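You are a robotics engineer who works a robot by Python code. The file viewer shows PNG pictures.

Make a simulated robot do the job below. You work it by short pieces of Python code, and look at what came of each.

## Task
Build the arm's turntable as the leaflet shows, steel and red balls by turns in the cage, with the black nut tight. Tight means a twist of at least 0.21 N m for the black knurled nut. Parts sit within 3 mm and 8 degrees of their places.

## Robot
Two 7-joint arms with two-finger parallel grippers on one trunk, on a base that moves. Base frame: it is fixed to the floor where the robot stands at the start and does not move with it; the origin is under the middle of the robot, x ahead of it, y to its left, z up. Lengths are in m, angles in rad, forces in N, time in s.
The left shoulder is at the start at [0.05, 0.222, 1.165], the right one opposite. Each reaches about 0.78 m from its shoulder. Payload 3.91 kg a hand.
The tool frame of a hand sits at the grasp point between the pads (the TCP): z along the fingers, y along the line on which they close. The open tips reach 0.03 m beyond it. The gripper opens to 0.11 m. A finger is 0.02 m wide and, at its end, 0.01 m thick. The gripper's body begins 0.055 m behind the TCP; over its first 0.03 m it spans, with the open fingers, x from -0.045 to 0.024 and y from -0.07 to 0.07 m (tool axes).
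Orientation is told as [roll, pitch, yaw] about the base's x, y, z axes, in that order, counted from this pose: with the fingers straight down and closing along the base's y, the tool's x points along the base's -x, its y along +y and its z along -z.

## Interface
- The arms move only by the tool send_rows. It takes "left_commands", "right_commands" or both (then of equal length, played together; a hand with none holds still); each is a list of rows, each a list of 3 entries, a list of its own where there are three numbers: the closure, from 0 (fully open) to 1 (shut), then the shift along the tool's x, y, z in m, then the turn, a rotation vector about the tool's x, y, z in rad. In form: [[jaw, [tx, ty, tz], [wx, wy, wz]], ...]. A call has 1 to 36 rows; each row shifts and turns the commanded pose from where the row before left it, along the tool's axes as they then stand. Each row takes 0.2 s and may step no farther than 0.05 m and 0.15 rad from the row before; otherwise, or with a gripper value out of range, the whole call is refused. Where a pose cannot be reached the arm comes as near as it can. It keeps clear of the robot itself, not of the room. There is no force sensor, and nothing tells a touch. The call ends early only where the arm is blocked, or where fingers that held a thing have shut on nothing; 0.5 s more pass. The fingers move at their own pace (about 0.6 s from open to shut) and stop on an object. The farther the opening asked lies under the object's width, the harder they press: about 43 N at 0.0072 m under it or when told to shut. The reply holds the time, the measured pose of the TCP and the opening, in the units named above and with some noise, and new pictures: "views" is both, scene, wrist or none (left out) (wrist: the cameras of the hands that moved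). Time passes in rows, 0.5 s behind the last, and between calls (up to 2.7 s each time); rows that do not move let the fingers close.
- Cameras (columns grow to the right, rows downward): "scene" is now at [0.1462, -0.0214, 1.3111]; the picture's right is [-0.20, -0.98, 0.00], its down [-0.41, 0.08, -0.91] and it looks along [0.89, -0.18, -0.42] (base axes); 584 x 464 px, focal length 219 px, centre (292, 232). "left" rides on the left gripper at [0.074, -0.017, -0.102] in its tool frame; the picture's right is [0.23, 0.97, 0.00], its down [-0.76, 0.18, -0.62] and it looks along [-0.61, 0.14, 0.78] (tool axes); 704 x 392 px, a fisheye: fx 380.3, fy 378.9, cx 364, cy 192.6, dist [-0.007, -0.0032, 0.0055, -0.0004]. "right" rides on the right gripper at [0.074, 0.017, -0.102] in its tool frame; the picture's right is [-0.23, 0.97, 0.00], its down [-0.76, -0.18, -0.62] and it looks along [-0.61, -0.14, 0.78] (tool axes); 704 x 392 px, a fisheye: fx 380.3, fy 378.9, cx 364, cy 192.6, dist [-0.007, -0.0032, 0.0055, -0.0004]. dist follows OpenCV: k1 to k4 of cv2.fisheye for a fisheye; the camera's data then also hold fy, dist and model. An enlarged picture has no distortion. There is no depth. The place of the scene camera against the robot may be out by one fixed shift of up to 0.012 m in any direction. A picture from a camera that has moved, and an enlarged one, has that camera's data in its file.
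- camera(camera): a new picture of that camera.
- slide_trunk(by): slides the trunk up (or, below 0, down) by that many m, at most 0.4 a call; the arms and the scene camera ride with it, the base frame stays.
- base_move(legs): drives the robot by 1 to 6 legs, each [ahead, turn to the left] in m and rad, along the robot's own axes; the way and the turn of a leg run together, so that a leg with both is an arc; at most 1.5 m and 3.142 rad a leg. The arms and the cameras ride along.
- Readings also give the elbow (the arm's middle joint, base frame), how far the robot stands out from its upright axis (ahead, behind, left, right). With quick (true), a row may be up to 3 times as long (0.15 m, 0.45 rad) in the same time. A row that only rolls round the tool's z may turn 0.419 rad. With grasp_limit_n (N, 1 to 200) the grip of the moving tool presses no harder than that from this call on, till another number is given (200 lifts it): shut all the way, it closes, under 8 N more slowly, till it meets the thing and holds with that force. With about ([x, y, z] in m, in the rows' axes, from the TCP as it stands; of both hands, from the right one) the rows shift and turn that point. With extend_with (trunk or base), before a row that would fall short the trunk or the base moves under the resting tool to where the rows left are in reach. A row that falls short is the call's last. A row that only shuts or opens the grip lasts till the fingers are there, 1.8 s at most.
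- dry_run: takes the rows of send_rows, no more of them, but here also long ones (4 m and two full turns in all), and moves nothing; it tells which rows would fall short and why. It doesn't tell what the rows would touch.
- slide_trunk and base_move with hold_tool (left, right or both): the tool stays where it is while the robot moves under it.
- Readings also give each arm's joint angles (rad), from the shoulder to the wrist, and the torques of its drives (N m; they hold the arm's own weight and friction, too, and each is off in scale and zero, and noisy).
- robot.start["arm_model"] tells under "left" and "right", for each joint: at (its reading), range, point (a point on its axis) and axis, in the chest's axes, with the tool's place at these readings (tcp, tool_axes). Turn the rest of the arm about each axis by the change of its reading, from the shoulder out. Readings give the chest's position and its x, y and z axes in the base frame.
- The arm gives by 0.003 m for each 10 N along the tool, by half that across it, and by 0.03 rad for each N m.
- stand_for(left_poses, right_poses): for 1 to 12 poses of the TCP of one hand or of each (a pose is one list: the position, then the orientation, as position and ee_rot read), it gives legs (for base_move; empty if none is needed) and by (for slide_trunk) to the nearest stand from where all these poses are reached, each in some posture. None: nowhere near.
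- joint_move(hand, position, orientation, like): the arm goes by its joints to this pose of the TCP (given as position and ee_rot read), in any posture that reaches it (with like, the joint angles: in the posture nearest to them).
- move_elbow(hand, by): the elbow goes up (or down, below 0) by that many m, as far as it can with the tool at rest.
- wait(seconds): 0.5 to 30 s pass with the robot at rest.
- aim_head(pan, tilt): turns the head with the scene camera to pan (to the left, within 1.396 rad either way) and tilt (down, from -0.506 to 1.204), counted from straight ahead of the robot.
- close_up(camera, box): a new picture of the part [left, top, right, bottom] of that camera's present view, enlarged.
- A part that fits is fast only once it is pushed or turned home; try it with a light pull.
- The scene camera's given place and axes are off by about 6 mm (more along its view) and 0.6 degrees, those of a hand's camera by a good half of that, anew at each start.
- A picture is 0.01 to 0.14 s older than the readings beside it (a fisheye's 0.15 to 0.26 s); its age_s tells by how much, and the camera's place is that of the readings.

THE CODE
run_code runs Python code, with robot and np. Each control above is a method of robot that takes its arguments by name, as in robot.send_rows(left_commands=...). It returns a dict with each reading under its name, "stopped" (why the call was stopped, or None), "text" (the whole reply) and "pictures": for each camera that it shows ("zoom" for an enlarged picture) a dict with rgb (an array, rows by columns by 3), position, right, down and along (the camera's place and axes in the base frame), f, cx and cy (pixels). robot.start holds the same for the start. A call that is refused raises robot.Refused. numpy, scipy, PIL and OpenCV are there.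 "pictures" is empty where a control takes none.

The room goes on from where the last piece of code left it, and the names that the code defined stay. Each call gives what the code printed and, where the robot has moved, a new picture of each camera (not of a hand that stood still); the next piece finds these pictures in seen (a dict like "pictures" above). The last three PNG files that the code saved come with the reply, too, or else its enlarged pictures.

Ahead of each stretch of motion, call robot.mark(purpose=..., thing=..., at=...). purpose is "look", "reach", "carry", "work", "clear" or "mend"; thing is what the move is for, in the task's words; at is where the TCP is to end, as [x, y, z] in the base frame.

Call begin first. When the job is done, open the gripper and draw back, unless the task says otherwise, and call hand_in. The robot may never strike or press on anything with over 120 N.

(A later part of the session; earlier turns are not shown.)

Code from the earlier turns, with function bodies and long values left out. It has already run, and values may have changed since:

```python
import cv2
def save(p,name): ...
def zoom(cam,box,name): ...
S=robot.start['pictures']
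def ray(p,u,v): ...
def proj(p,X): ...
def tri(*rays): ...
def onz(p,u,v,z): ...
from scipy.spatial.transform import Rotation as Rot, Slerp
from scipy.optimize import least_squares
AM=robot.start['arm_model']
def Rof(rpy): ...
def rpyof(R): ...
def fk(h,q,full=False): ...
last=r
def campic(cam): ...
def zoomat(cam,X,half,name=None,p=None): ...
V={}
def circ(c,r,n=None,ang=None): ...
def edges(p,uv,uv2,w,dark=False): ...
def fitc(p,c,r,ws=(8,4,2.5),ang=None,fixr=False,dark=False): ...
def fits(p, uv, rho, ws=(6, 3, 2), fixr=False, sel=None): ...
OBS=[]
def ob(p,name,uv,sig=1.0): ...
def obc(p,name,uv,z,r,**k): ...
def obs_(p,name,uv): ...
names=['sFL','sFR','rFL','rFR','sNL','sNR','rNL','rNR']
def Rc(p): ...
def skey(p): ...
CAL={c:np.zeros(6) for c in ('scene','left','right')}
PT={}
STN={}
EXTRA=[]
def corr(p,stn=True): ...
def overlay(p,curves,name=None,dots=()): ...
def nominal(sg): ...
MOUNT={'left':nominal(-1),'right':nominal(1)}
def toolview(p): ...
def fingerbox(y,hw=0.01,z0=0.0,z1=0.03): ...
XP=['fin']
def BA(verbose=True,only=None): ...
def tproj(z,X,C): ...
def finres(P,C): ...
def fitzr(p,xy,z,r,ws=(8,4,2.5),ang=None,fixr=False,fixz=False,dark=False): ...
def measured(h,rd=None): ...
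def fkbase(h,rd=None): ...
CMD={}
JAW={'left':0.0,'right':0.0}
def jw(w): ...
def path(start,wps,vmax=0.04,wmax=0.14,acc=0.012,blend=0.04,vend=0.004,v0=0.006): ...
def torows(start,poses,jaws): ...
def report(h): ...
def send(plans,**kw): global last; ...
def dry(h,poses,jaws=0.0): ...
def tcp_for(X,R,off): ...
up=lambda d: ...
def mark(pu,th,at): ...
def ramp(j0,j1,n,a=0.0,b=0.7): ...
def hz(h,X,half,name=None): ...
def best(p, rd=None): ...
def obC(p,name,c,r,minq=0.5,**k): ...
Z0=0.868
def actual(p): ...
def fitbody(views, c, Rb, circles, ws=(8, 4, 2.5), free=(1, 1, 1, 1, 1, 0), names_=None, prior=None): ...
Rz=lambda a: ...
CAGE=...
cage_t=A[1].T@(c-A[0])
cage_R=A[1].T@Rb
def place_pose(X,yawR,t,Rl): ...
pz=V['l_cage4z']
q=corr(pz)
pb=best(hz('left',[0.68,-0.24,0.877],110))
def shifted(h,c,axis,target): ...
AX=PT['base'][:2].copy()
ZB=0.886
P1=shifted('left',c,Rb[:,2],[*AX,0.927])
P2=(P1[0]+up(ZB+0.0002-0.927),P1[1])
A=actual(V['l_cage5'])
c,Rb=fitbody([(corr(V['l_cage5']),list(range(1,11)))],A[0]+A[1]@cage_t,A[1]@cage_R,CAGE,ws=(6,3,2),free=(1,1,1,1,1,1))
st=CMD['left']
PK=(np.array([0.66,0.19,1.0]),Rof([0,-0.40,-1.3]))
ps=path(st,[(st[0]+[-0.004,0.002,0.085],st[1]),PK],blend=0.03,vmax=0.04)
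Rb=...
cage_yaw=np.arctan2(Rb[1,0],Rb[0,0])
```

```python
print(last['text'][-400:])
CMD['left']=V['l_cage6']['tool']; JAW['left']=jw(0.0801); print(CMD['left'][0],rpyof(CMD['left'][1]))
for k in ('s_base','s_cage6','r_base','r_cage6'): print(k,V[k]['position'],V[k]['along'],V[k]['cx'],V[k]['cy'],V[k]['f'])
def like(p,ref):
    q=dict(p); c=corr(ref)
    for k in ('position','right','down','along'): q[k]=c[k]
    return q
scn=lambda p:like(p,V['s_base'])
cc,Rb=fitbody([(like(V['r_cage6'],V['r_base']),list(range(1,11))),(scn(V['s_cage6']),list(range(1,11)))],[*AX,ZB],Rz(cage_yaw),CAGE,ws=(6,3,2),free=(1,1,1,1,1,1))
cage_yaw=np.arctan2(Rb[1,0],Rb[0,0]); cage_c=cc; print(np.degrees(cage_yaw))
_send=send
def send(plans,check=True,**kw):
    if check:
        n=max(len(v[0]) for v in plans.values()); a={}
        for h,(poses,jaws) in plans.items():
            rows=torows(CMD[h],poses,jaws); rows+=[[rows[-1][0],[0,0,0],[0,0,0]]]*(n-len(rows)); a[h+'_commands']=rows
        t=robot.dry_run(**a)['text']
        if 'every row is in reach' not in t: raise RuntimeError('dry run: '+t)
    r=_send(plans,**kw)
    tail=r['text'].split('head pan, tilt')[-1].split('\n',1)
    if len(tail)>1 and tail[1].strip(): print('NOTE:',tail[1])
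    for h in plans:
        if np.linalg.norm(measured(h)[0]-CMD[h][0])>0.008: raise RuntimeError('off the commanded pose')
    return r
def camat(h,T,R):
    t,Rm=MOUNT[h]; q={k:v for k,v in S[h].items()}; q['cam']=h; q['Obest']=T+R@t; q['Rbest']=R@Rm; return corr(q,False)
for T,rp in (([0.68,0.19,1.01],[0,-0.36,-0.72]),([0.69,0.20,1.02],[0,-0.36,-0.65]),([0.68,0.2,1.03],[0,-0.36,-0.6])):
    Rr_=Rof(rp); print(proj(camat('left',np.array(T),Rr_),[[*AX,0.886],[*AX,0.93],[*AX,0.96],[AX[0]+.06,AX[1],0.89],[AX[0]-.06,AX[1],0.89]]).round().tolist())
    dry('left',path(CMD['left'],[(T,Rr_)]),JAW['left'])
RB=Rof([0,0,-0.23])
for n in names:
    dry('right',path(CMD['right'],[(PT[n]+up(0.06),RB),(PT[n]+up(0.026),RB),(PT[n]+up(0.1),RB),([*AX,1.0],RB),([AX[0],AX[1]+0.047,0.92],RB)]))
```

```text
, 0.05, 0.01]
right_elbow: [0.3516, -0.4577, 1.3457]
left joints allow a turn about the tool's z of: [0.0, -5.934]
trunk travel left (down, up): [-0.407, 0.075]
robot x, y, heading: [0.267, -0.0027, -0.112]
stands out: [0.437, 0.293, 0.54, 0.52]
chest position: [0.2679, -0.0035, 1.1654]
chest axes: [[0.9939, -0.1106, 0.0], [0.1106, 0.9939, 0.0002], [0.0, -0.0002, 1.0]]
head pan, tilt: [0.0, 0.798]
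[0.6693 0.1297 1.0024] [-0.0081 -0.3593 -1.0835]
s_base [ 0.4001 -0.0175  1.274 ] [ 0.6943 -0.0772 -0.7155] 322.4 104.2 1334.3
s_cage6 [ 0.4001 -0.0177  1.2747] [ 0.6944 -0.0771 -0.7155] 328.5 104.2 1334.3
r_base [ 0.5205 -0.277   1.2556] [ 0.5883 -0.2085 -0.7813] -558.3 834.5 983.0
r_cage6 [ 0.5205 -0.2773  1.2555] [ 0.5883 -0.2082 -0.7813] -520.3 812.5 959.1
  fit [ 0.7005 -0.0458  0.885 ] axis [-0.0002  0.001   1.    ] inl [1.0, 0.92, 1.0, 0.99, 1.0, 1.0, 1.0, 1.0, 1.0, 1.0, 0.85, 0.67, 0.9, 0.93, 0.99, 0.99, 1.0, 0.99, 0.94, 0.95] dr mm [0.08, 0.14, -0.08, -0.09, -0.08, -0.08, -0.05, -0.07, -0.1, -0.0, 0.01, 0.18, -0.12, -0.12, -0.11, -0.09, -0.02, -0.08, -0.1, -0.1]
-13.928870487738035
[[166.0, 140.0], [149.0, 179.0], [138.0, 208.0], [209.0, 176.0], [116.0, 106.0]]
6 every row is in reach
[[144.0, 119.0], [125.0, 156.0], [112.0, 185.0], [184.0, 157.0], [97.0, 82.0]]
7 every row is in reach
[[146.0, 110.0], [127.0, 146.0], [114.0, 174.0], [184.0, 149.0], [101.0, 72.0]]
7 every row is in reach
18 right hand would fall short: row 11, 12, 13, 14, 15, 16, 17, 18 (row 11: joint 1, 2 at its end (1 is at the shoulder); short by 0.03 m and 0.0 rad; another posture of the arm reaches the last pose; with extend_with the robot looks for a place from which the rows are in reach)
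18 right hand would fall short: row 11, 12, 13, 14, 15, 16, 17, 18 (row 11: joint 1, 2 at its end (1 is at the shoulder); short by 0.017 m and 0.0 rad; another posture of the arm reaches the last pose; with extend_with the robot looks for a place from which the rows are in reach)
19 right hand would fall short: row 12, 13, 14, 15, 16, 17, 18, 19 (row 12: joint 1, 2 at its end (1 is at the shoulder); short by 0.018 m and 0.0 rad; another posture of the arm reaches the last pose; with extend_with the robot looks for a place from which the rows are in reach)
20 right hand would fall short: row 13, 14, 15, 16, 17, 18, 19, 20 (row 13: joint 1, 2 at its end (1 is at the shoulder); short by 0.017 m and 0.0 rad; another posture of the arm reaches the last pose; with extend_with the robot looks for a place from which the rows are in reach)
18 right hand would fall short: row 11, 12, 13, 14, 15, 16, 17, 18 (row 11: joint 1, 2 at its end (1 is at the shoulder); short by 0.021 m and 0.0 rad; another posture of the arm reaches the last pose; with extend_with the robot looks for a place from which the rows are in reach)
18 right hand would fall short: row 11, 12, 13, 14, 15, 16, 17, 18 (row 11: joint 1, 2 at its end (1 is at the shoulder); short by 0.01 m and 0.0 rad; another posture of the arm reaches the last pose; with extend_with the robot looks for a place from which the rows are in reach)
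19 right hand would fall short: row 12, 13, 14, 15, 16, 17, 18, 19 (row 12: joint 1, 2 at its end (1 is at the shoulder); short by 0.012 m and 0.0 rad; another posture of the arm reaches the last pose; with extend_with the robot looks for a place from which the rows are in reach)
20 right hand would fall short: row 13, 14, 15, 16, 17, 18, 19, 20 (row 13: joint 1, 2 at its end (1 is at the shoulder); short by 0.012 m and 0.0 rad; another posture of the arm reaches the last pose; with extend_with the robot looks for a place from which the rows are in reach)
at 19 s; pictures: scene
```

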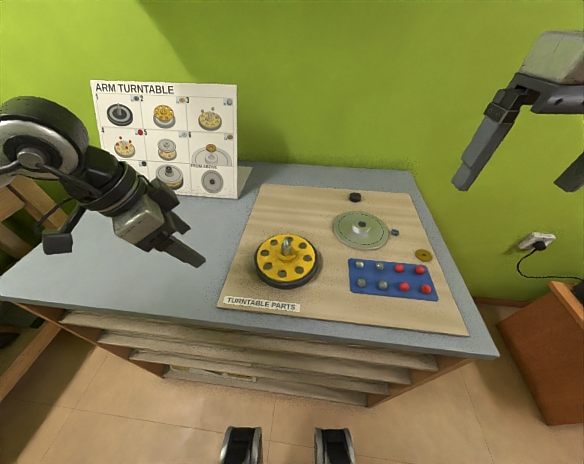

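```python
CH=np.array([0.2672,-0.0034,1.1642]); CR=Rz(-0.1108)
def fkw(h,q):
    T,R,P,A=fk(h,q,True); return CH+CR@T,CR@R,CH+P@CR.T,A@CR.T
def ik(h,T,R,q0,ez=None):
    lo,hi=np.array(AM[h]['range']).T
    def f(q):
        t,r,P,A=fkw(h,q); return np.r_[(t-T)*10,Rot.from_matrix(r@R.T).as_rotvec(),(q-q0)*1e-3,[0 if ez is None else (P[3][2]-ez)]]
    s=least_squares(f,np.clip(q0,lo+1e-3,hi-1e-3),bounds=(lo,hi)); return s.x,np.abs(s.fun[:6]).max()
q0=np.array(last['right_joint angles'])
for z,ez in ((1.05,1.22),(1.05,1.28),(1.02,1.24),(1.08,1.3)):
    T=np.array([*PT['sFL'][:2],z]); q,e=ik('right',T,RB,np.array([1.9,0.8,-1.7,1.8,-1.4,1.5,-2.1]),ez); print(z,ez,q,e)
    for t in np.linspace(0,1,7):
        a=fkw('right',q0+(q-q0)*t); print('   ',a[0],a[1][:,2],a[2][3])
```

```text
1.05 1.22 [ 1.8136  0.7238 -1.624   1.841  -1.3669  1.6262 -1.9045] 2.3326196187631565e-07
    [ 0.5928 -0.303   1.153 ] [ 0.      0.0006 -1.    ] [ 0.3508 -0.4606  1.3439]
    [ 0.5732 -0.3901  1.147 ] [ 0.1016  0.1231 -0.9872] [ 0.2811 -0.4985  1.2932]
    [ 0.567  -0.4185  1.105 ] [ 0.1532  0.298  -0.9422] [ 0.2608 -0.5216  1.2177]
    [ 0.5911 -0.3868  1.0609] [ 0.1255  0.448  -0.8852] [ 0.295  -0.5278  1.1512]
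    [ 0.6272 -0.3162  1.0401] [ 0.0282  0.4821 -0.8757] [ 0.3672 -0.5157  1.1238]
    [ 0.653  -0.243   1.0398] [-0.049   0.3332 -0.9416] [ 0.4464 -0.4848  1.1491]
    [ 0.6704 -0.2038  1.05  ] [ 0.  0. -1.] [ 0.5003 -0.4362  1.22  ]
1.05 1.28 [ 2.0969  0.6718 -1.9845  1.841  -1.1947  1.4059 -1.9702] 1.987172489000136e-07
    [ 0.5928 -0.303   1.153 ] [ 0.      0.0006 -1.    ] [ 0.3508 -0.4606  1.3439]
    [ 0.5737 -0.3894  1.1452] [ 0.1229  0.1693 -0.9779] [ 0.2753 -0.4995  1.2906]
    [ 0.5739 -0.4071  1.1009] [ 0.1911  0.3877 -0.9018] [ 0.2586 -0.5225  1.2107]
    [ 0.6051 -0.3577  1.0614] [ 0.1492  0.559  -0.8156] [ 0.3035 -0.5274  1.148 ]
    [ 0.6379 -0.2738  1.0472] [ 0.0202  0.5808 -0.8138] [ 0.3837 -0.5125  1.1372]
    [ 0.654  -0.2071  1.0441] [-0.0666  0.3884 -0.9191] [ 0.4573 -0.4772  1.1874]
    [ 0.6704 -0.2038  1.05  ] [ 0. -0. -1.] [ 0.4874 -0.4235  1.28  ]
1.02 1.24 [ 1.9172  0.7088 -1.8516  1.8624 -1.3339  1.4501 -1.9203] 1.7966867034883044e-07
    [ 0.5928 -0.303   1.153 ] [ 0.      0.0006 -1.    ] [ 0.3508 -0.4606  1.3439]
    [ 0.5746 -0.3908  1.1419] [ 0.1105  0.1406 -0.9839] [ 0.2791 -0.4989  1.2922]
    [ 0.5717 -0.4142  1.0942] [ 0.1692  0.3313 -0.9282] [ 0.2599 -0.522   1.2149]
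    [ 0.5991 -0.3727  1.0471] [ 0.1376  0.4899 -0.8609] [ 0.2978 -0.5277  1.1493]
    [ 0.6334 -0.2938  1.0244] [ 0.029   0.5205 -0.8534] [ 0.373  -0.5146  1.1272]
    [ 0.6537 -0.223   1.0178] [-0.0535  0.3558 -0.933 ] [ 0.4508 -0.4825  1.161 ]
    [ 0.6704 -0.2038  1.02  ] [ 0.  0. -1.] [ 0.4973 -0.4328  1.24  ]
1.08 1.3 [ 2.1857  0.6537 -2.0072  1.8091 -1.1124  1.4357 -2.0057] 2.898728391029527e-07
    [ 0.5928 -0.303   1.153 ] [ 0.      0.0006 -1.    ] [ 0.3508 -0.4606  1.3439]
    [ 0.5728 -0.3888  1.1491] [ 0.1282  0.1828 -0.9747] [ 0.2735 -0.4997  1.2899]
    [ 0.5737 -0.405   1.1089] [ 0.1996  0.4143 -0.888 ] [ 0.2581 -0.5227  1.2089]
    [ 0.6063 -0.354   1.075 ] [ 0.1506  0.5906 -0.7928] [ 0.3064 -0.5273  1.1481]
    [ 0.6391 -0.2695  1.0669] [ 0.0113  0.6064 -0.7951] [ 0.3885 -0.5114  1.1434]
    [ 0.6544 -0.2042  1.0686] [-0.0751  0.4004 -0.9132] [ 0.4588 -0.4744  1.2018]
    [ 0.6704 -0.2038  1.08  ] [ 0. -0. -1.] [ 0.4795 -0.4182  1.3   ]
at 19 s; pictures: none, as the robot has not moved
```

```python
PK=(np.array([0.69,0.20,1.02]),Rof([0,-0.36,-0.65]))
mark('clear','cage',PK[0])
send({'left':(path(CMD['left'],[PK]),JAW['left'])})
T=np.array([*PT['sNL'][:2],0.985]); q,e=ik('right',T,RB,np.array([1.9,0.8,-1.7,1.8,-1.4,1.5,-2.1]),1.22); print(q,e)
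print(np.array([fkw('right',q0+(q-q0)*t)[0] for t in np.linspace(0,1,9)]))
mark('reach','steel ball',PT['sNL']+up(0.026))
last=robot.joint_move(hand='right',position=[float(x) for x in T],orientation=[0,0,-0.23],like=[float(x) for x in q])
CMD['right']=(T,RB); report('right'); print(last['text'][-200:])
V['r_b1']=best(hz('right',[0.65,-0.235,0.877],120,'a.png'))
V['r_b1c']=best(hz('right',[*AX,0.90],95,'b.png'))
V['l_park']=best(hz('left',[*AX,0.90],70,'c.png'))
```

```text
left t 20.8 cmd [0.69 0.2  1.02] [-0.   -0.36 -0.65] | meas-cmd mm [-0.7 -0.4  1.3] fk-cmd [-1.3 -0.5 -0. ] rot mrad [-2.8  0.9  3.9] [-3.1  3.1  2.2]
   w 0.0801 q [1.611, 1.285, -1.491, 2.218, -1.628, 1.326, -2.73] tau [7.39, -0.33, 6.08, -0.12, -0.23, -0.32, 0.01] chest [0.268, -0.0032, 1.1654] elbow [0.4738, 0.4787, 1.1732]  
[ 1.8414  0.7642 -1.8468  2.0603 -1.438   1.4046 -1.7645] 4.764390441604952e-07
[[ 0.5928 -0.303   1.153 ]
 [ 0.5769 -0.371   1.1431]
 [ 0.5643 -0.4042  1.1109]
 [ 0.5674 -0.3989  1.0693]
 [ 0.5843 -0.3607  1.0337]
 [ 0.604  -0.3028  1.0117]
 [ 0.6162 -0.2435  1.    ]
 [ 0.6206 -0.2022  0.9913]
 [ 0.6261 -0.194   0.985 ]]
right t 25.4 cmd [ 0.6261 -0.194   0.985 ] [ 0.    0.   -0.23] | meas-cmd mm [-0.5 -0.  -1.1] fk-cmd [-0.6 -0.9  0.2] rot mrad [-2.6 -2.5 -4. ] [-2.4 -2.  -5.8]
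   w 0.11 q [1.824, 0.77, -1.827, 2.065, -1.45, 1.419, -1.754] tau [7.67, -1.35, 6.38, -1.04, -0.18, 0.13, 0.03] chest [0.2673, -0.0037, 1.1647] elbow [0.4921, -0.4415, 1.2138]  
]
stands out: [0.438, 0.293, 0.565, 0.48]
chest position: [0.2673, -0.0037, 1.1647]
chest axes: [[0.9939, -0.1105, 0.0], [0.1105, 0.9939, 0.0002], [-0.0001, -0.0002, 1.0]]
head pan, tilt: [0.0, 0.798]
at 25 s; pictures: scene, right, left, a.png, b.png, c.png
```

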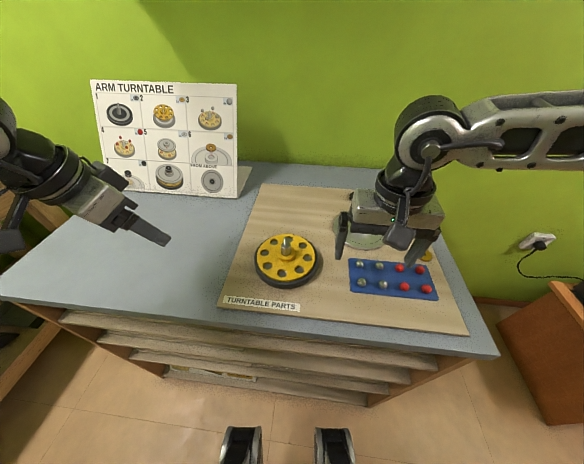

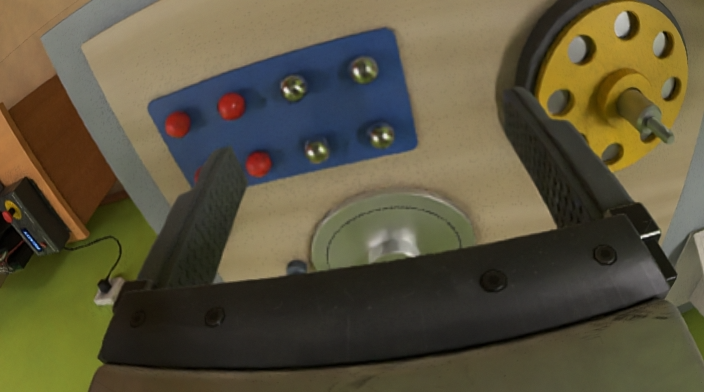

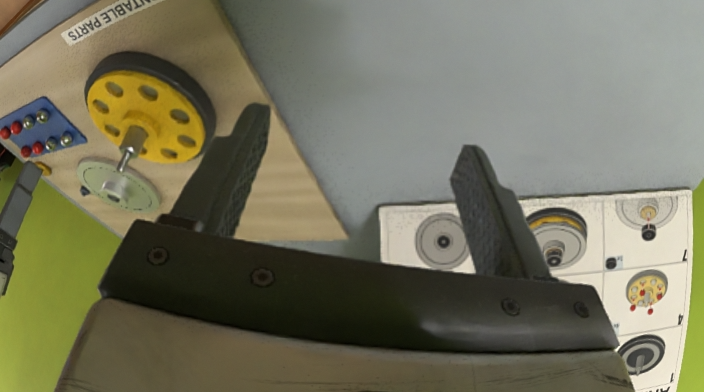

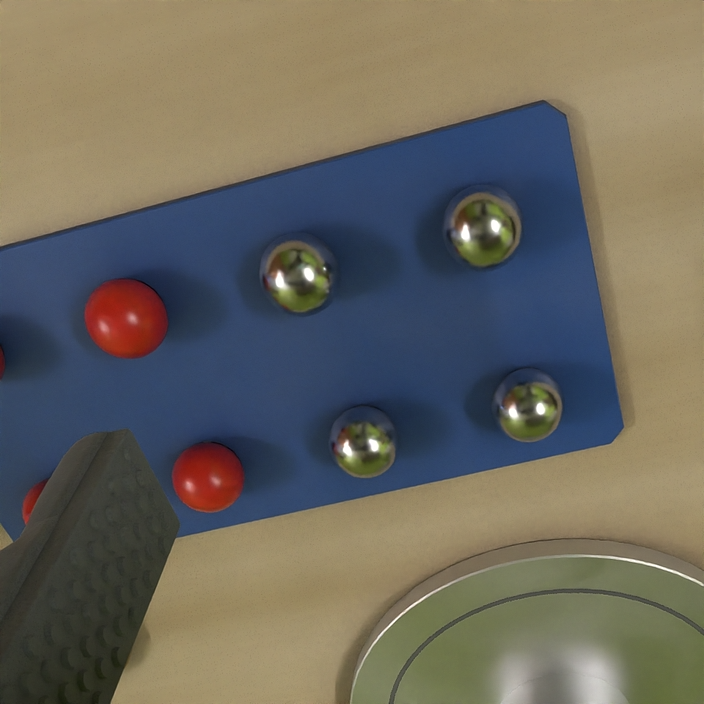

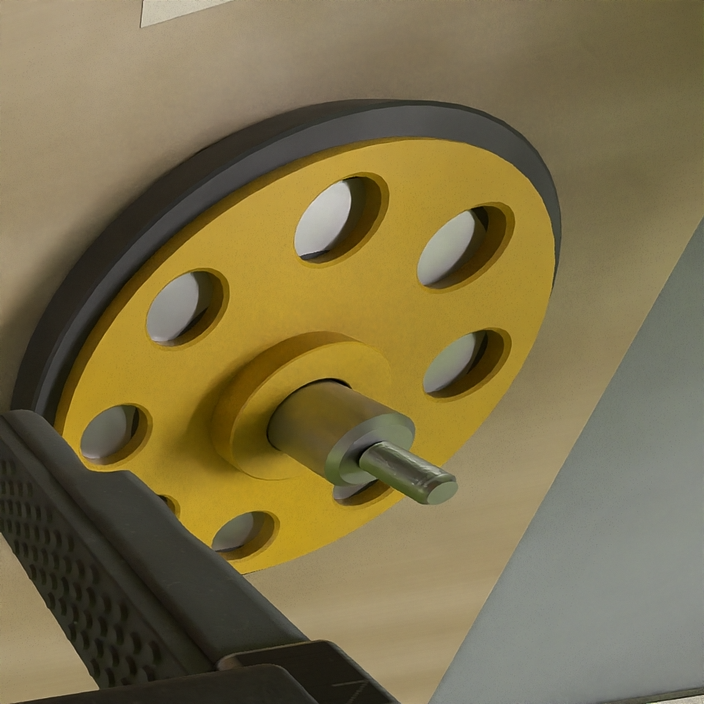

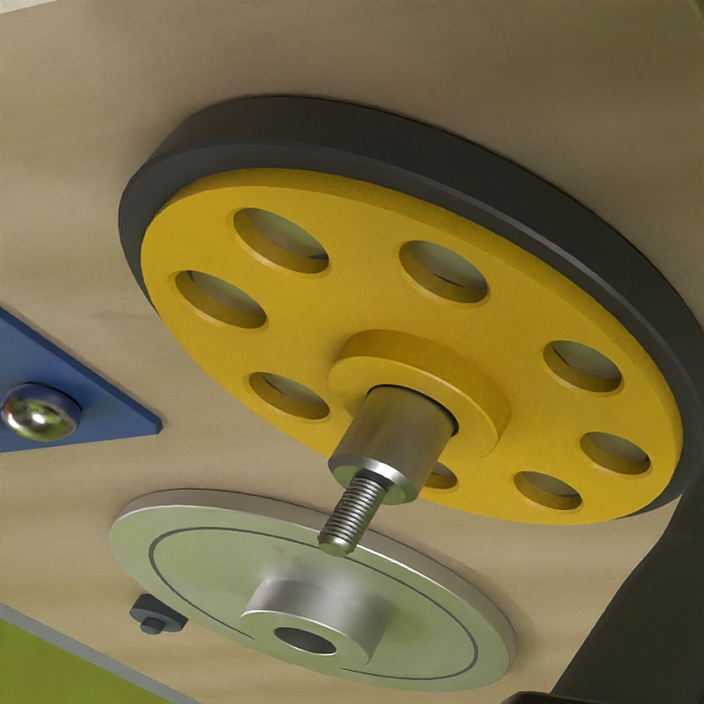

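```python
def obB(p,n,ws=(8,4,2)):
    q=corr(p);u=proj(q,PT[n])[0]; dist=np.linalg.norm(PT[n]-q['position']); uu,rho,qq=fits(q,u,0.0089/dist,ws=ws,fixr=n[0]=='s'); print(n,uu-u,round(qq,2),np.sin(rho)*dist)
    if qq>.6: ob(p,n,uu,0.7 if n[0]=='r' else 2.0)
for n in ('rNL','rFL'): obB(V['r_b1'],n)
for n in ('sNL','sNR','sFL','sFR'): obB(V['r_b1'],n,ws=(3,2))
obC(V['r_b1c'],'tip',onz(corr(V['r_b1c']),442,492,0.9462),0.003,ws=(2.5,2))
ob(V['l_park'],'tip',(334,550),1.5); ob(V['l_cage6'],'tip',(333.5,543),1.5)
obC(V['l_park'],'plate',onz(corr(V['l_park']),305,640,0.89),0.0104,ws=(2.5,2)); ob(V['l_park'],'stud',(149,629),2)
def pocket(k,c=None,yaw=None):
    a=(cage_yaw if yaw is None else yaw)+k*np.pi/4; c=cage_c if c is None else c
    return np.array([c[0]+0.047*np.cos(a),c[1]+0.047*np.sin(a),ZB+0.0048])
for key in ('r_b1c','l_park','l_cage6','r_cage6','s_cage6'):
    p=V[key]; q=corr(p)
    cc,Rb=fitbody([(q,list(range(1,11)))],[*cage_c[:2],ZB],Rz(cage_yaw),CAGE,ws=(7,3,2),free=(1,1,1,1,1,1)); print(key,np.degrees(np.arctan2(Rb[1,0],Rb[0,0])))
    for k in (0,2,4,6):
        PT.setdefault('q%d'%k,pocket(k)); ob(p,'q%d'%k,proj(q,cc+Rb@CAGE[3+k][0])[0],0.8)
BA(2,only=names+['base','tip','fin','q0','q2','q4','q6','plate','washer','nut'])
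```

```text
rNL [-6.2729  2.0256] 1.0 0.008909021089901431
rFL [-5.4465  3.3049] 0.97 0.008916457139938657
sNL [-0.8027 -1.5231] 1.0 0.00889758356000529
sNR [ 0.0501 -0.6585] 0.81 0.008897734118631016
sFL [-2.6148  0.3243] 0.9 0.008897955031924107
sFR [-2.1659 -0.0819] 0.91 0.008898062435645148
tip right [ 0.6985 -0.047   0.9462] 0.00293 1.0 85
plate left [ 0.7842 -0.2518  0.89  ] 0.01043 0.9 89
  fit [ 0.6989 -0.0469  0.8865] axis [ 0.0109 -0.0063  0.9999] inl [0.97, 0.76, 1.0, 0.96, 0.91, 1.0, 1.0, 1.0, 1.0, 0.93] dr mm [-0.0, -0.03, -0.15, 0.03, 0.05, -0.05, 0.06, 0.06, -0.08, -0.06]
r_b1c -13.884531899338537
  fit [ 0.7003 -0.0463  0.8845] axis [-0.0006  0.0034  1.    ] inl [0.92, 0.84, 0.82, 0.96, 0.91, 0.95, 1.0, 1.0, 0.97, 0.91] dr mm [0.12, 0.09, -0.03, -0.02, 0.02, 0.03, -0.02, -0.02, -0.01, -0.09]
l_park -13.827967390881174
  fit [ 0.7002 -0.0472  0.8868] axis [ 0.0033 -0.0004  1.    ] inl [0.85, 0.81, 0.93, 0.89, 0.87, 0.92, 0.93, 0.57, 0.8, 0.83] dr mm [0.05, 0.02, -0.07, -0.05, -0.1, -0.13, -0.01, 0.12, -0.05, -0.05]
l_cage6 -13.886996024155406
  fit [ 0.7008 -0.0467  0.8851] axis [0.0008 0.0001 1.    ] inl [0.98, 0.93, 1.0, 0.99, 1.0, 1.0, 1.0, 1.0, 1.0, 1.0] dr mm [0.0, 0.17, -0.08, -0.1, -0.09, -0.09, -0.07, -0.08, -0.09, -0.01]
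r_cage6 -13.98262798224184
  fit [ 0.7    -0.0455  0.8858] axis [0.0016 0.0026 1.    ] inl [0.9, 0.79, 0.89, 0.91, 0.98, 0.94, 1.0, 0.99, 0.94, 0.99] dr mm [-0.0, 0.11, -0.12, -0.11, -0.11, -0.1, -0.08, -0.01, -0.11, -0.11]
s_cage6 -13.95750790299301
scene [ 0.0082 -0.001   0.0081 -0.0055 -0.0024 -0.011 ] [0.0009 0.001  0.0011 0.0016 0.0016 0.0013]
left [-0.0002 -0.0005 -0.0068  0.01   -0.0044  0.0063] [0.0002 0.0006 0.001  0.0016 0.0013 0.0011]
right [-0.002  -0.0004  0.0013  0.0006  0.0045  0.002 ] [0.0003 0.0006 0.001  0.0018 0.0016 0.0011]
left [0.3248 0.0439 1.2924] [ 0.0001  0.0001 -0.0001 -0.0003 -0.     -0.0005]
left [0.5955 0.248  1.0916] [-0.0005  0.0008  0.0008  0.0013  0.0002  0.002 ]
left [0.5962 0.005  1.2925] [ 0.0005  0.     -0.0002 -0.0013 -0.0004  0.001 ]
left [ 0.604  -0.0172  1.053 ] [ 0.0001 -0.0003 -0.0003 -0.0002 -0.0001 -0.0035]
left [0.6053 0.2144 1.0726] [ 0.0004 -0.0013 -0.0002  0.0013  0.0008  0.0011]
left [ 0.7913 -0.0503  1.0215] [-0.0003 -0.0003 -0.0002  0.0003 -0.0005  0.0001]
right [ 0.2823 -0.2441  1.2572] [-0.0004  0.0005 -0.     -0.0012 -0.0008 -0.0005]
right [ 0.5205 -0.2773  1.2555] [-0.0001 -0.0001 -0.0003  0.0008  0.0004 -0.0001]
right [ 0.5205 -0.277   1.2556] [-0.0001  0.0001 -0.0003 -0.0009  0.0001 -0.0006]
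right [ 0.5576 -0.1579  1.0878] [ 0.0004 -0.0002  0.0006  0.0011  0.0006  0.0007]
scene [0.1332 0.     1.274 ] [ 0.0004 -0.0001 -0.0002  0.0001  0.0005 -0.    ]
scene [ 0.1462 -0.0214  1.3111] [-0.0004  0.0001  0.0004  0.0002 -0.0009 -0.0007]
scene [ 0.4001 -0.0177  1.2747] [-0.0001  0.0002 -0.     -0.0007 -0.0001  0.0004]
scene [ 0.4001 -0.0175  1.274 ] [ 0.0003 -0.0002 -0.0001  0.0003  0.0004 -0.    ]
base [ 0.6991 -0.0463  0.887 ] [0.0006 0.0004 0.0011]
fin [0.0096 0.0558 0.0301] [0.0001 0.0004 0.0009]
nut [ 0.9062 -0.2674  0.8837] [0.0014 0.0006 0.0014]
plate [ 0.7793 -0.2423  0.8914] [0.0007 0.0005 0.0011]
q0 [ 0.7452 -0.0567  0.8898] [0.0006 0.0004 0.001 ]
q2 [0.7107 0.0005 0.8903] [0.0006 0.0004 0.001 ]
q4 [ 0.6539 -0.0338  0.8903] [0.0006 0.0004 0.001 ]
q6 [ 0.6883 -0.091   0.8898] [0.0006 0.0004 0.001 ]
rFL [ 0.6513 -0.2857  0.8788] [0.0006 0.0004 0.001 ]
rFR [ 0.6423 -0.3267  0.8789] [0.0006 0.0005 0.001 ]
rNL [ 0.6074 -0.276   0.8789] [0.0006 0.0004 0.001 ]
rNR [ 0.5984 -0.317   0.8789] [0.0006 0.0005 0.001 ]
sFL [ 0.6694 -0.2036  0.8789] [0.0006 0.0004 0.001 ]
sFR [ 0.6604 -0.2445  0.8789] [0.0006 0.0004 0.001 ]
sNL [ 0.6252 -0.1938  0.8789] [0.0006 0.0004 0.001 ]
sNR [ 0.6163 -0.2345  0.8788] [0.0006 0.0004 0.001 ]
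tip [ 0.6991 -0.0463  0.9466] [0.0006 0.0004 0.001 ]
washer [ 0.6838 -0.3611  0.8752] [0.0007 0.0006 0.0012]
rms 0.7974038505827472 [('right', 'tip', array([0.6, 4.6])), ('left', 'tip', array([ 1.1, -7.3])), ('left', 'tip', array([-3.3,  1.7])), ('left', 'plate', array([-0.1, -5.7]))]
at 25 s; pictures: none, as the robot has not moved
```

```python
for k in ('s_base','s_cage6'):
    print(k,fitc(scn(V[k]),[*AX,ZB-0.001],0.07,ws=(4,2),ang=np.r_[np.linspace(0.8,1.7,25),np.linspace(-1.8,-0.9,25)],fixr=True),fitc(scn(V[k]),[*AX,Z0+0.002],0.07,ws=(4,2),ang=np.linspace(1.9,4.2,50),fixr=True))
for k in ('r_base','r_cage6'):
    print(k,fitc(like(V[k],V['r_base']),PT['tip'],0.003,ws=(2.5,2)))
FS={c:np.zeros(3) for c in CAL}
def BA(verbose=True,only=None):
    nm=sorted({o[1] for o in OBS}|set(XP)); st=sorted({skey(o[0]) for o in OBS}); cams=list(CAL)
    for n in nm:
        if n not in PT:
            rs=[ray(corr(p),*uv) for p,k,uv,s in OBS if k==n]
            PT[n]=tri(*rs)[0] if len(rs)>1 else rs[0][0]+rs[0][1]*0.2
    x0=np.concatenate([np.r_[CAL[c],FS[c]] for c in cams]+[STN.get(s,np.zeros(6)) for s in st]+[PT[n] for n in nm])
    ci=np.array([cams.index(o[0]['cam']) for o in OBS]); si=np.array([st.index(skey(o[0])) for o in OBS]); pi=np.array([nm.index(o[1]) for o in OBS])
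    Rs=np.array([o[0].get('Rbest',Rc(o[0])) for o in OBS]); Os=np.array([o[0].get('Obest',o[0]['position']) for o in OBS])
    N=np.array([[(o[2][0]-o[0]['cx'])/o[0]['f'],(o[2][1]-o[0]['cy'])/o[0]['f']] for o in OBS]); Wt=np.array([o[0]['f']/o[3] for o in OBS])
    def un(x): return x[:27].reshape(3,9),x[27:27+6*len(st)].reshape(-1,6),x[27+6*len(st):].reshape(-1,3)
    def f(x):
        C,Sx,P=un(x); D=C[ci,:6]+Sx[si]
        c=np.einsum('nji,nj->ni',Rs,P[pi]-Os)-D[:,:3]; c=Rot.from_rotvec(-D[:,3:]).apply(c)
        e=((c[:,:2]/c[:,2:]*(1+C[ci,6:7])+C[ci,7:9]-N)*Wt[:,None]).ravel()
        pr=[(C/np.array([[.005,.005,.008,.008,.008,.008,.01,.005,.005]]+[[.003,.003,.005,.005,.005,.005,.01,.005,.005]]*2)).ravel(),(Sx/np.array([.0006]*3+[.0013]*3)).ravel()]
        Pd=dict(zip(nm,P)); Cd=dict(zip(cams,C))
        return np.concatenate([e]+pr+[np.atleast_1d(g(Pd,Cd)) for g in EXTRA])
    s=least_squares(f,x0,x_scale=1e-3,loss='soft_l1',f_scale=2.0)
    C,Sx,P=un(s.x); sd=un(np.sqrt(np.diag(np.linalg.pinv(s.jac.T@s.jac))))
    for i,c in enumerate(cams): CAL[c]=C[i,:6]; FS[c]=C[i,6:]
    for i,k in enumerate(st): STN[k]=Sx[i]
    for i,n in enumerate(nm): PT[n]=P[i]
    e=s.fun[:2*len(OBS)].reshape(-1,2)
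    if verbose:
        for i,c in enumerate(cams): print(c,C[i],sd[0][i])
        if verbose>1:
            for i,k in enumerate(st): print(k[0],np.array(k[1:]),Sx[i])
        for i,n in enumerate(nm):
            if only is None or n in only: print(n,P[i],sd[2][i])
        print('cost',s.cost,'rms',np.sqrt((e**2).mean()),[(o[0]['cam'],o[1],np.round(x,1)) for o,x in zip(OBS,e) if np.abs(x).max()>2.5])
def tproj(z,X,C):
    h=z['cam'];t,R=MOUNT[h]; c=Rot.from_rotvec(-C[h][3:6]).apply(R.T@(np.array(X)-t)-C[h][:3]); return (c[:2]/c[2]*(1+C[h][6])+C[h][7:9])*z['f']+[z['cx'],z['cy']]
def corr(p,stn=True):
    D=CAL[p['cam']]+(STN.get(skey(p),0) if stn else 0); R=p.get('Rbest',Rc(p)); q=dict(p); k=FS[p['cam']]
    q['position']=p.get('Obest',p['position'])+R@D[:3]; R=R@Rot.from_rotvec(D[3:]).as_matrix()
    q['right'],q['down'],q['along']=R.T; q['cx']=p['cx']+k[1]*p['f']; q['cy']=p['cy']+k[2]*p['f']; q['f']=p['f']*(1+k[0])
    if 'fy' in p: q['fy']=p['fy']*(1+k[0])
    return q
def like(p,ref):
    q=corr(p); c=corr(ref)
    for k in ('position','right','down','along'): q[k]=c[k]
    return q
BA(2,only=names+['base','tip','fin','q0','q2','q4','q6','plate','washer','nut','boardBL'])
```

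```text
s_base (array([ 0.6997, -0.0466,  0.885 ]), 0.07, 0.98, 50) (array([ 0.6999, -0.0464,  0.87  ]), 0.07, 1.0, 39)
s_cage6 (array([ 0.6988, -0.0464,  0.885 ]), 0.07, 0.98, 50) (array([ 0.6993, -0.0462,  0.87  ]), 0.07, 0.9574468085106383, 47)
r_base (array([ 0.6996, -0.0457,  0.9466]), np.float64(0.0029815994476188705), 1.0, 90)
r_cage6 (array([ 0.6994, -0.0462,  0.9466]), np.float64(0.0029757154049839234), 1.0, 90)
scene [ 0.008  -0.001   0.0054 -0.0025 -0.002  -0.0111  0.0042  0.0001 -0.0029] [0.001  0.0012 0.0024 0.003  0.0025 0.0014 0.0039 0.0026 0.0032]
left [-0.0002 -0.0003 -0.0073  0.0082 -0.005   0.0063  0.0004 -0.0005  0.0023] [0.0003 0.0006 0.0012 0.0028 0.0019 0.0012 0.003  0.002  0.0027]
right [-0.002  -0.0002  0.0014  0.0012  0.0031  0.0018 -0.0027 -0.0017 -0.    ] [0.0004 0.0006 0.0012 0.0027 0.0022 0.0011 0.0035 0.0027 0.0029]
left [0.3248 0.0439 1.2924] [ 0.0002  0.0002 -0.0001 -0.0004  0.0002 -0.0006]
left [0.5955 0.248  1.0916] [-0.0005  0.0008  0.0009  0.0011  0.      0.0019]
left [0.5962 0.005  1.2925] [ 0.0005  0.0001 -0.0004 -0.001  -0.0004  0.0011]
left [ 0.604  -0.0172  1.053 ] [ 0.     -0.0003 -0.0003 -0.0002 -0.     -0.0035]
left [0.6053 0.2144 1.0726] [ 0.0004 -0.0012 -0.0002  0.0011  0.0007  0.001 ]
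left [ 0.7913 -0.0503  1.0215] [-0.0004 -0.0004 -0.0004  0.0003 -0.0006  0.0001]
right [ 0.2823 -0.2441  1.2572] [-0.0004  0.0005  0.0001 -0.0013 -0.0009 -0.0004]
right [ 0.5205 -0.2773  1.2555] [-0.0001 -0.0001 -0.0003  0.0007  0.0004 -0.0001]
right [ 0.5205 -0.277   1.2556] [-0.0001  0.0002 -0.0001 -0.0009  0.     -0.0007]
right [ 0.5576 -0.1579  1.0878] [ 0.0004 -0.0002  0.0005  0.0011  0.0007  0.0006]
scene [0.1332 0.     1.274 ] [ 0.0003 -0.0001 -0.0001  0.0002  0.0005  0.    ]
scene [ 0.1462 -0.0214  1.3111] [-0.0004  0.0001  0.      0.0002 -0.001  -0.0008]
scene [ 0.4001 -0.0177  1.2747] [-0.0001  0.0002  0.     -0.0007 -0.0001  0.0004]
scene [ 0.4001 -0.0175  1.274 ] [ 0.0003 -0.0002  0.0001  0.0002  0.0005  0.    ]
base [ 0.6989 -0.0463  0.8874] [0.0006 0.0004 0.0011]
boardBL [1.0141 0.0058 0.8698] [0.0017 0.0008 0.0016]
fin [0.0096 0.0558 0.0298] [0.0001 0.0004 0.0009]
nut [ 0.9057 -0.2672  0.8844] [0.0015 0.0008 0.0015]
plate [ 0.779  -0.2421  0.892 ] [0.0007 0.0006 0.0011]
q0 [ 0.745  -0.0565  0.8902] [0.0007 0.0005 0.001 ]
q2 [0.7105 0.0006 0.8907] [0.0006 0.0005 0.001 ]
q4 [ 0.6537 -0.0337  0.8907] [0.0006 0.0005 0.001 ]
q6 [ 0.6881 -0.0909  0.8902] [0.0006 0.0004 0.001 ]
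rFL [ 0.6511 -0.2855  0.8793] [0.0007 0.0006 0.0011]
rFR [ 0.6421 -0.3265  0.8793] [0.0007 0.0006 0.0011]
rNL [ 0.6072 -0.2758  0.8794] [0.0007 0.0005 0.0011]
rNR [ 0.5981 -0.3168  0.8793] [0.0007 0.0006 0.0011]
sFL [ 0.6692 -0.2034  0.8794] [0.0007 0.0005 0.0011]
sFR [ 0.6601 -0.2444  0.8794] [0.0007 0.0005 0.0011]
sNL [ 0.6249 -0.1937  0.8794] [0.0006 0.0005 0.0011]
sNR [ 0.616  -0.2344  0.8793] [0.0007 0.0005 0.0011]
tip [ 0.6989 -0.0463  0.9469] [0.0006 0.0004 0.001 ]
washer [ 0.6835 -0.3609  0.8758] [0.0008 0.0008 0.0012]
cost 90.84390533730965 rms 0.7849690393737226 [('right', 'tip', array([0.6, 4.5])), ('left', 'tip', array([ 1.3, -7.4])), ('left', 'tip', array([-3.2,  1.5])), ('left', 'plate', array([-0.2, -5.3]))]
at 25 s; pictures: none, as the robot has not moved
```

```python
def ortho(q,c,half,z,res=0.0002):
    g=np.arange(-half,half,res); X,Y=np.meshgrid(c[0]-g,c[1]-g,indexing='ij')
    uv=proj(q,np.stack([X.ravel(),Y.ravel(),np.full(X.size,z)],1)).astype(np.float32)-.5
    return cv2.remap(q['rgb'],uv[:,0].reshape(X.shape),uv[:,1].reshape(X.shape),cv2.INTER_CUBIC)
def tm(a,b,box,s=25):
    l,t,r_,b_=box; T=a[t:b_,l:r_].astype(np.float32); l2,t2=max(0,l-s),max(0,t-s); I=b[t2:b_+s,l2:r_+s].astype(np.float32)
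    m=cv2.matchTemplate(I,T,cv2.TM_CCOEFF_NORMED); y,x=np.unravel_index(m.argmax(),m.shape)
    sub=lambda v:0.5*(v[0]-v[2])/(v[0]-2*v[1]+v[2]) if len(v)==3 else 0
    return round(float(x+sub(m[y,x-1:x+2])+l2-l),2),round(float(y+sub(m[y-1:y+2,x])+t2-t),2),round(float(m.max()),2)
a,b=V['s_base']['rgb'],V['s_cage6']['rgb']
print('board edge',tm(a,b,(5,10,80,190),10),'plate edge',tm(a,b,(555,30,577,150),10),'base front',tm(a,b,(130,415,420,458),10),'stud',tm(a,b,(277,150,294,200),10))
a=ortho(like(V['r_base'],V['r_base']),AX,0.13,0.868); b=ortho(like(V['r_cage6'],V['r_base']),AX,0.13,0.868)
save(np.hstack([a,b])[::2,::2],'a.png'); oa,ob_=a,b
OBS[:]=[(o[0],'tip2',o[2],o[3]) if o[1]=='tip' and any(o[0] is V[k] for k in ('r_b1c','l_park','l_cage6')) else o for o in OBS]
obC(V['r_cage6'],'tip2',PT['tip'],0.003,ws=(2.5,2)); PT['tip2']=PT['tip'].copy()
EXTRA.append(lambda P,C:np.r_[(P['tip2'][2]-P['tip'][2])/0.0001,np.concatenate([C[c][6:] for c in C])/0.0005])
BA(2,only=names+['base','tip','tip2','fin','q0','q2','q4','q6','plate','washer','nut','boardBL'])
```

```text
board edge (7.87, -4.38, 0.97) plate edge (5.36, 1.2, 0.97) base front (1.06, 0.31, 0.94) stud (5.94, 1.53, 0.93)
tip2 right [ 0.699  -0.0462  0.9469] 0.00297 1.0 90
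scene [ 0.0081 -0.0007  0.0082 -0.0051 -0.0022 -0.0107  0.0001 -0.     -0.0001] [0.0009 0.001  0.0012 0.0017 0.0016 0.0014 0.0005 0.0005 0.0005]
left [-0.0003 -0.0006 -0.0066  0.0098 -0.0043  0.0066 -0.     -0.      0.0001] [0.0003 0.0006 0.001  0.0017 0.0013 0.0011 0.0005 0.0005 0.0005]
right [-0.0019 -0.0005  0.0014 -0.      0.0043  0.0016 -0.0001 -0.0001  0.    ] [0.0003 0.0006 0.001  0.0018 0.0017 0.0011 0.0005 0.0005 0.0005]
left [0.3248 0.0439 1.2924] [ 0.0001  0.0002 -0.0001 -0.0004 -0.0001 -0.0006]
left [0.5955 0.248  1.0916] [-0.0007  0.0005  0.0006  0.0015  0.0005  0.0017]
left [0.5962 0.005  1.2925] [ 0.0004  0.0002 -0.0002 -0.0014 -0.0008  0.0012]
left [ 0.604  -0.0172  1.053 ] [ 0.0001 -0.0001 -0.0003 -0.0003 -0.     -0.0029]
left [0.6053 0.2144 1.0726] [ 0.0003 -0.0015 -0.0002  0.0013  0.0007  0.001 ]
left [ 0.7913 -0.0503  1.0215] [-0.0004 -0.0001 -0.      0.0001 -0.0007  0.0002]
right [ 0.2823 -0.2441  1.2572] [-0.0004  0.0004 -0.     -0.001  -0.0009 -0.0002]
right [ 0.5205 -0.2773  1.2555] [ 0.     -0.0004 -0.0004  0.0008  0.0007 -0.0004]
right [ 0.5205 -0.277   1.2556] [-0.0001  0.0002 -0.0002 -0.0008 -0.0002  0.0001]
right [ 0.5576 -0.1579  1.0878] [ 0.0004 -0.0002  0.0006  0.001   0.0009 -0.0003]
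scene [0.1332 0.     1.274 ] [ 0.0003 -0.0001 -0.0002  0.0001  0.0005 -0.    ]
scene [ 0.1462 -0.0214  1.3111] [-0.0004  0.0002  0.0003  0.0002 -0.0008 -0.0007]
scene [ 0.4001 -0.0177  1.2747] [-0.0001  0.0004 -0.     -0.001  -0.0002  0.0003]
scene [ 0.4001 -0.0175  1.274 ] [ 0.0003 -0.0004 -0.0001  0.0004  0.0004  0.0001]
base [ 0.6995 -0.0465  0.8867] [0.0006 0.0004 0.0011]
boardBL [1.0153 0.0056 0.8691] [0.0016 0.0007 0.0015]
fin [0.0096 0.0557 0.03  ] [0.0001 0.0004 0.0009]
nut [ 0.9065 -0.2677  0.8836] [0.0014 0.0006 0.0014]
plate [ 0.7796 -0.2425  0.8913] [0.0007 0.0005 0.0011]
q0 [ 0.7449 -0.0565  0.8896] [0.0006 0.0005 0.001 ]
q2 [0.7104 0.0006 0.8901] [0.0006 0.0005 0.001 ]
q4 [ 0.6537 -0.0337  0.8901] [0.0006 0.0005 0.001 ]
q6 [ 0.6881 -0.0909  0.8895] [0.0006 0.0005 0.001 ]
rFL [ 0.6516 -0.2858  0.8786] [0.0006 0.0005 0.001 ]
rFR [ 0.6425 -0.3269  0.8786] [0.0006 0.0005 0.001 ]
rNL [ 0.6076 -0.2761  0.8786] [0.0006 0.0004 0.001 ]
rNR [ 0.5986 -0.3171  0.8786] [0.0006 0.0005 0.001 ]
sFL [ 0.6697 -0.2037  0.8786] [0.0006 0.0004 0.001 ]
sFR [ 0.6606 -0.2447  0.8787] [0.0006 0.0004 0.001 ]
sNL [ 0.6254 -0.1939  0.8787] [0.0006 0.0004 0.001 ]
sNR [ 0.6165 -0.2346  0.8786] [0.0006 0.0004 0.001 ]
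tip [ 0.6996 -0.0464  0.9464] [0.0006 0.0004 0.001 ]
tip2 [ 0.6987 -0.0462  0.9463] [0.0006 0.0005 0.001 ]
washer [ 0.684  -0.3613  0.875 ] [0.0007 0.0006 0.0012]
cost 89.60945145257209 rms 0.7582997986993412 [('right', 'tip2', array([0.5, 3. ])), ('left', 'tip2', array([ 0.7, -7.8])), ('left', 'tip2', array([-3.8,  1.4])), ('left', 'plate', array([ 0.2, -4. ]))]
at 25 s; pictures: a.png
```

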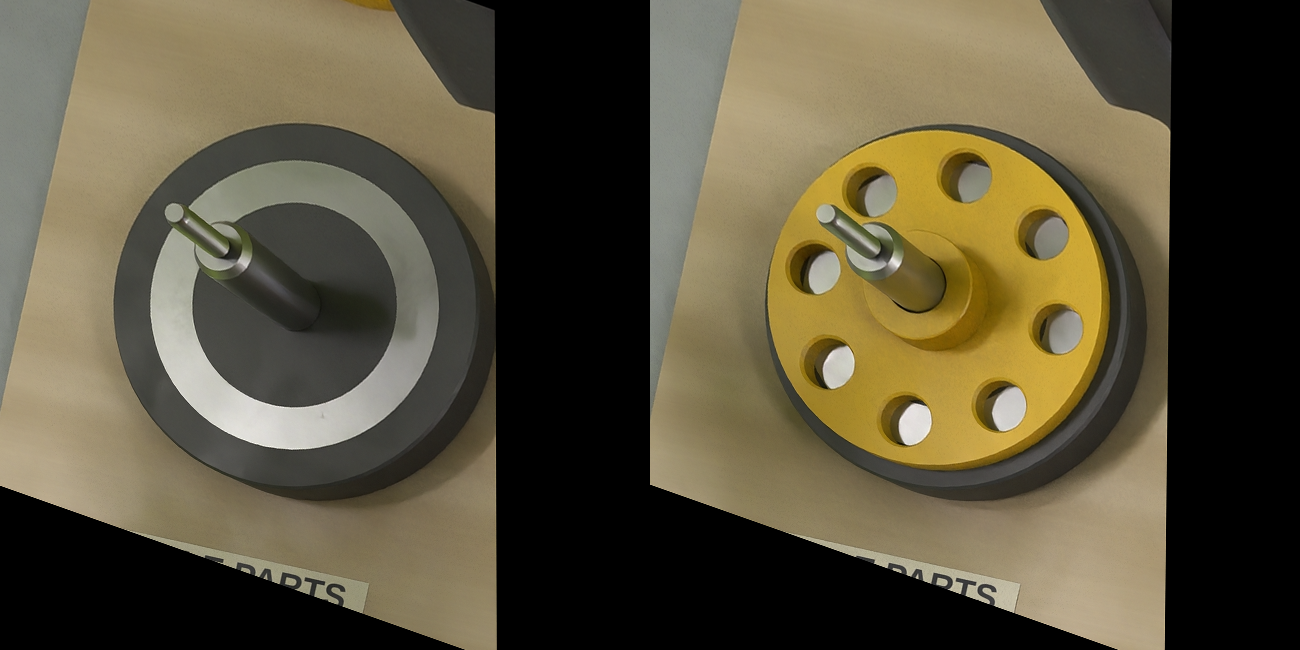

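```python
OBS[:]=[(o[0],'tip' if o[1]=='tip2' else o[1],o[2],2.5 if o[1] in('q0','q2','q4','q6') else o[3]) for o in OBS]
EXTRA[-1]=lambda P,C:np.concatenate([C[c][6:] for c in C])/0.0005
BA(1,only=names+['base','tip','shoulder','fin','q0','q2','q4','q6','plate','washer','nut','boardBL'])
DEP=0.0042
def ballgrasp(n): return PT[n]+up(0.03-DEP)
A=actual(V['r_b1']); off=CMD['right'][0]-A[0]; print('off',off)
G=ballgrasp('sNL')+off*0.5
mark('reach','steel ball',G)
ps=path(CMD['right'],[(G,RB)],vmax=0.025,acc=0.007,vend=0.003); print(len(ps))
send({'right':(ps,ramp(0,jw(0.03),len(ps),0,0.55))})
V['r_b2']=best(hz('right',PT['sNL'],75,'a.png'))
q=corr(V['r_b2']); A=actual(V['r_b2']); print('predicted in tool',A[1].T@(PT['sNL']-A[0]))
def ballfit(q,X,ws=(14,6,3,2)):
    dist=np.linalg.norm(X-q['position']); uu,rho,qq=fits(q,proj(q,X)[0],np.arcsin(0.009/dist),ws=ws); o,d=ray(q,*uu); return o+d*0.009/np.sin(rho),uu,qq
X,uu,qq=ballfit(q,PT['sNL']); print(A[1].T@(X-A[0]),qq,A[1].T@(onz(q,*uu,PT['sNL'][2])-A[0]))
b=hz('left',PT['sNL'],40,'b.png')
```

```text
scene [ 0.0082 -0.0014  0.0079 -0.0055 -0.0024 -0.0105  0.0001  0.     -0.0001] [0.0009 0.001  0.0012 0.0017 0.0017 0.0014 0.0005 0.0005 0.0005]
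left [-0.0002 -0.0005 -0.007   0.0093 -0.0046  0.0064 -0.      0.      0.0001] [0.0003 0.0006 0.0011 0.0017 0.0013 0.0011 0.0005 0.0005 0.0005]
right [-0.0021 -0.0003  0.0011  0.0005  0.0052  0.0031 -0.0001 -0.     -0.    ] [0.0003 0.0006 0.001  0.0018 0.0018 0.0011 0.0005 0.0005 0.0005]
base [ 0.6991 -0.0463  0.8875] [0.0006 0.0004 0.0011]
boardBL [1.015  0.0058 0.8695] [0.0015 0.0007 0.0015]
fin [0.0097 0.0558 0.0299] [0.0001 0.0004 0.0009]
nut [ 0.9062 -0.2674  0.884 ] [0.0014 0.0006 0.0015]
plate [ 0.7794 -0.2423  0.8916] [0.0007 0.0005 0.0011]
q0 [ 0.7451 -0.0566  0.8904] [0.0008 0.0006 0.0011]
q2 [0.7106 0.0005 0.891 ] [0.0007 0.0006 0.0011]
q4 [ 0.6538 -0.0337  0.8909] [0.0007 0.0005 0.0011]
q6 [ 0.6882 -0.091   0.8904] [0.0007 0.0006 0.0011]
rFL [ 0.6513 -0.2856  0.8792] [0.0006 0.0005 0.0011]
rFR [ 0.6423 -0.3265  0.8792] [0.0006 0.0005 0.0011]
rNL [ 0.6075 -0.2759  0.8792] [0.0006 0.0004 0.0011]
rNR [ 0.5984 -0.3168  0.8792] [0.0006 0.0005 0.0011]
sFL [ 0.6695 -0.2035  0.8792] [0.0006 0.0004 0.0011]
sFR [ 0.6604 -0.2444  0.8792] [0.0006 0.0004 0.0011]
sNL [ 0.6252 -0.1937  0.8792] [0.0006 0.0004 0.0011]
sNR [ 0.6163 -0.2344  0.8792] [0.0006 0.0004 0.0011]
shoulder [ 0.6991 -0.0463  0.9273] [0.0006 0.0004 0.0012]
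tip [ 0.6991 -0.0463  0.9473] [0.0006 0.0004 0.001 ]
washer [ 0.6837 -0.361   0.8755] [0.0007 0.0006 0.0012]
cost 70.01692324781625 rms 0.5862338435504213 [('left', 'tip', array([ 0.7, -3.2])), ('left', 'q2', array([-0.5,  2.8])), ('left', 'q4', array([-0.7,  2.5]))]
off [ 0.     -0.0005  0.0002]
7
right t 27.0 cmd [ 0.6252 -0.194   0.9052] [ 0.    0.   -0.23] | meas-cmd mm [-0.2  1.7 -0.1] fk-cmd [-0.1  1.5  1.2] rot mrad [ 2.9 -0.7 -2. ] [ 3.9 -0.8 -5.2]
   w 0.0296 q [1.676, 0.742, -1.937, 2.04, -1.635, 1.269, -1.724] tau [7.39, -0.84, 6.53, -0.29, -0.13, -0.03, 0.05] chest [0.268, -0.0019, 1.1648] elbow [0.4992, -0.439, 1.1824]  
predicted in tool [-0.0007 -0.0011  0.0268]
[-0.0055 -0.0013  0.0373] 0.8125 [0.0006 0.     0.0268]
at 27 s; pictures: scene, right, a.png, b.png
```

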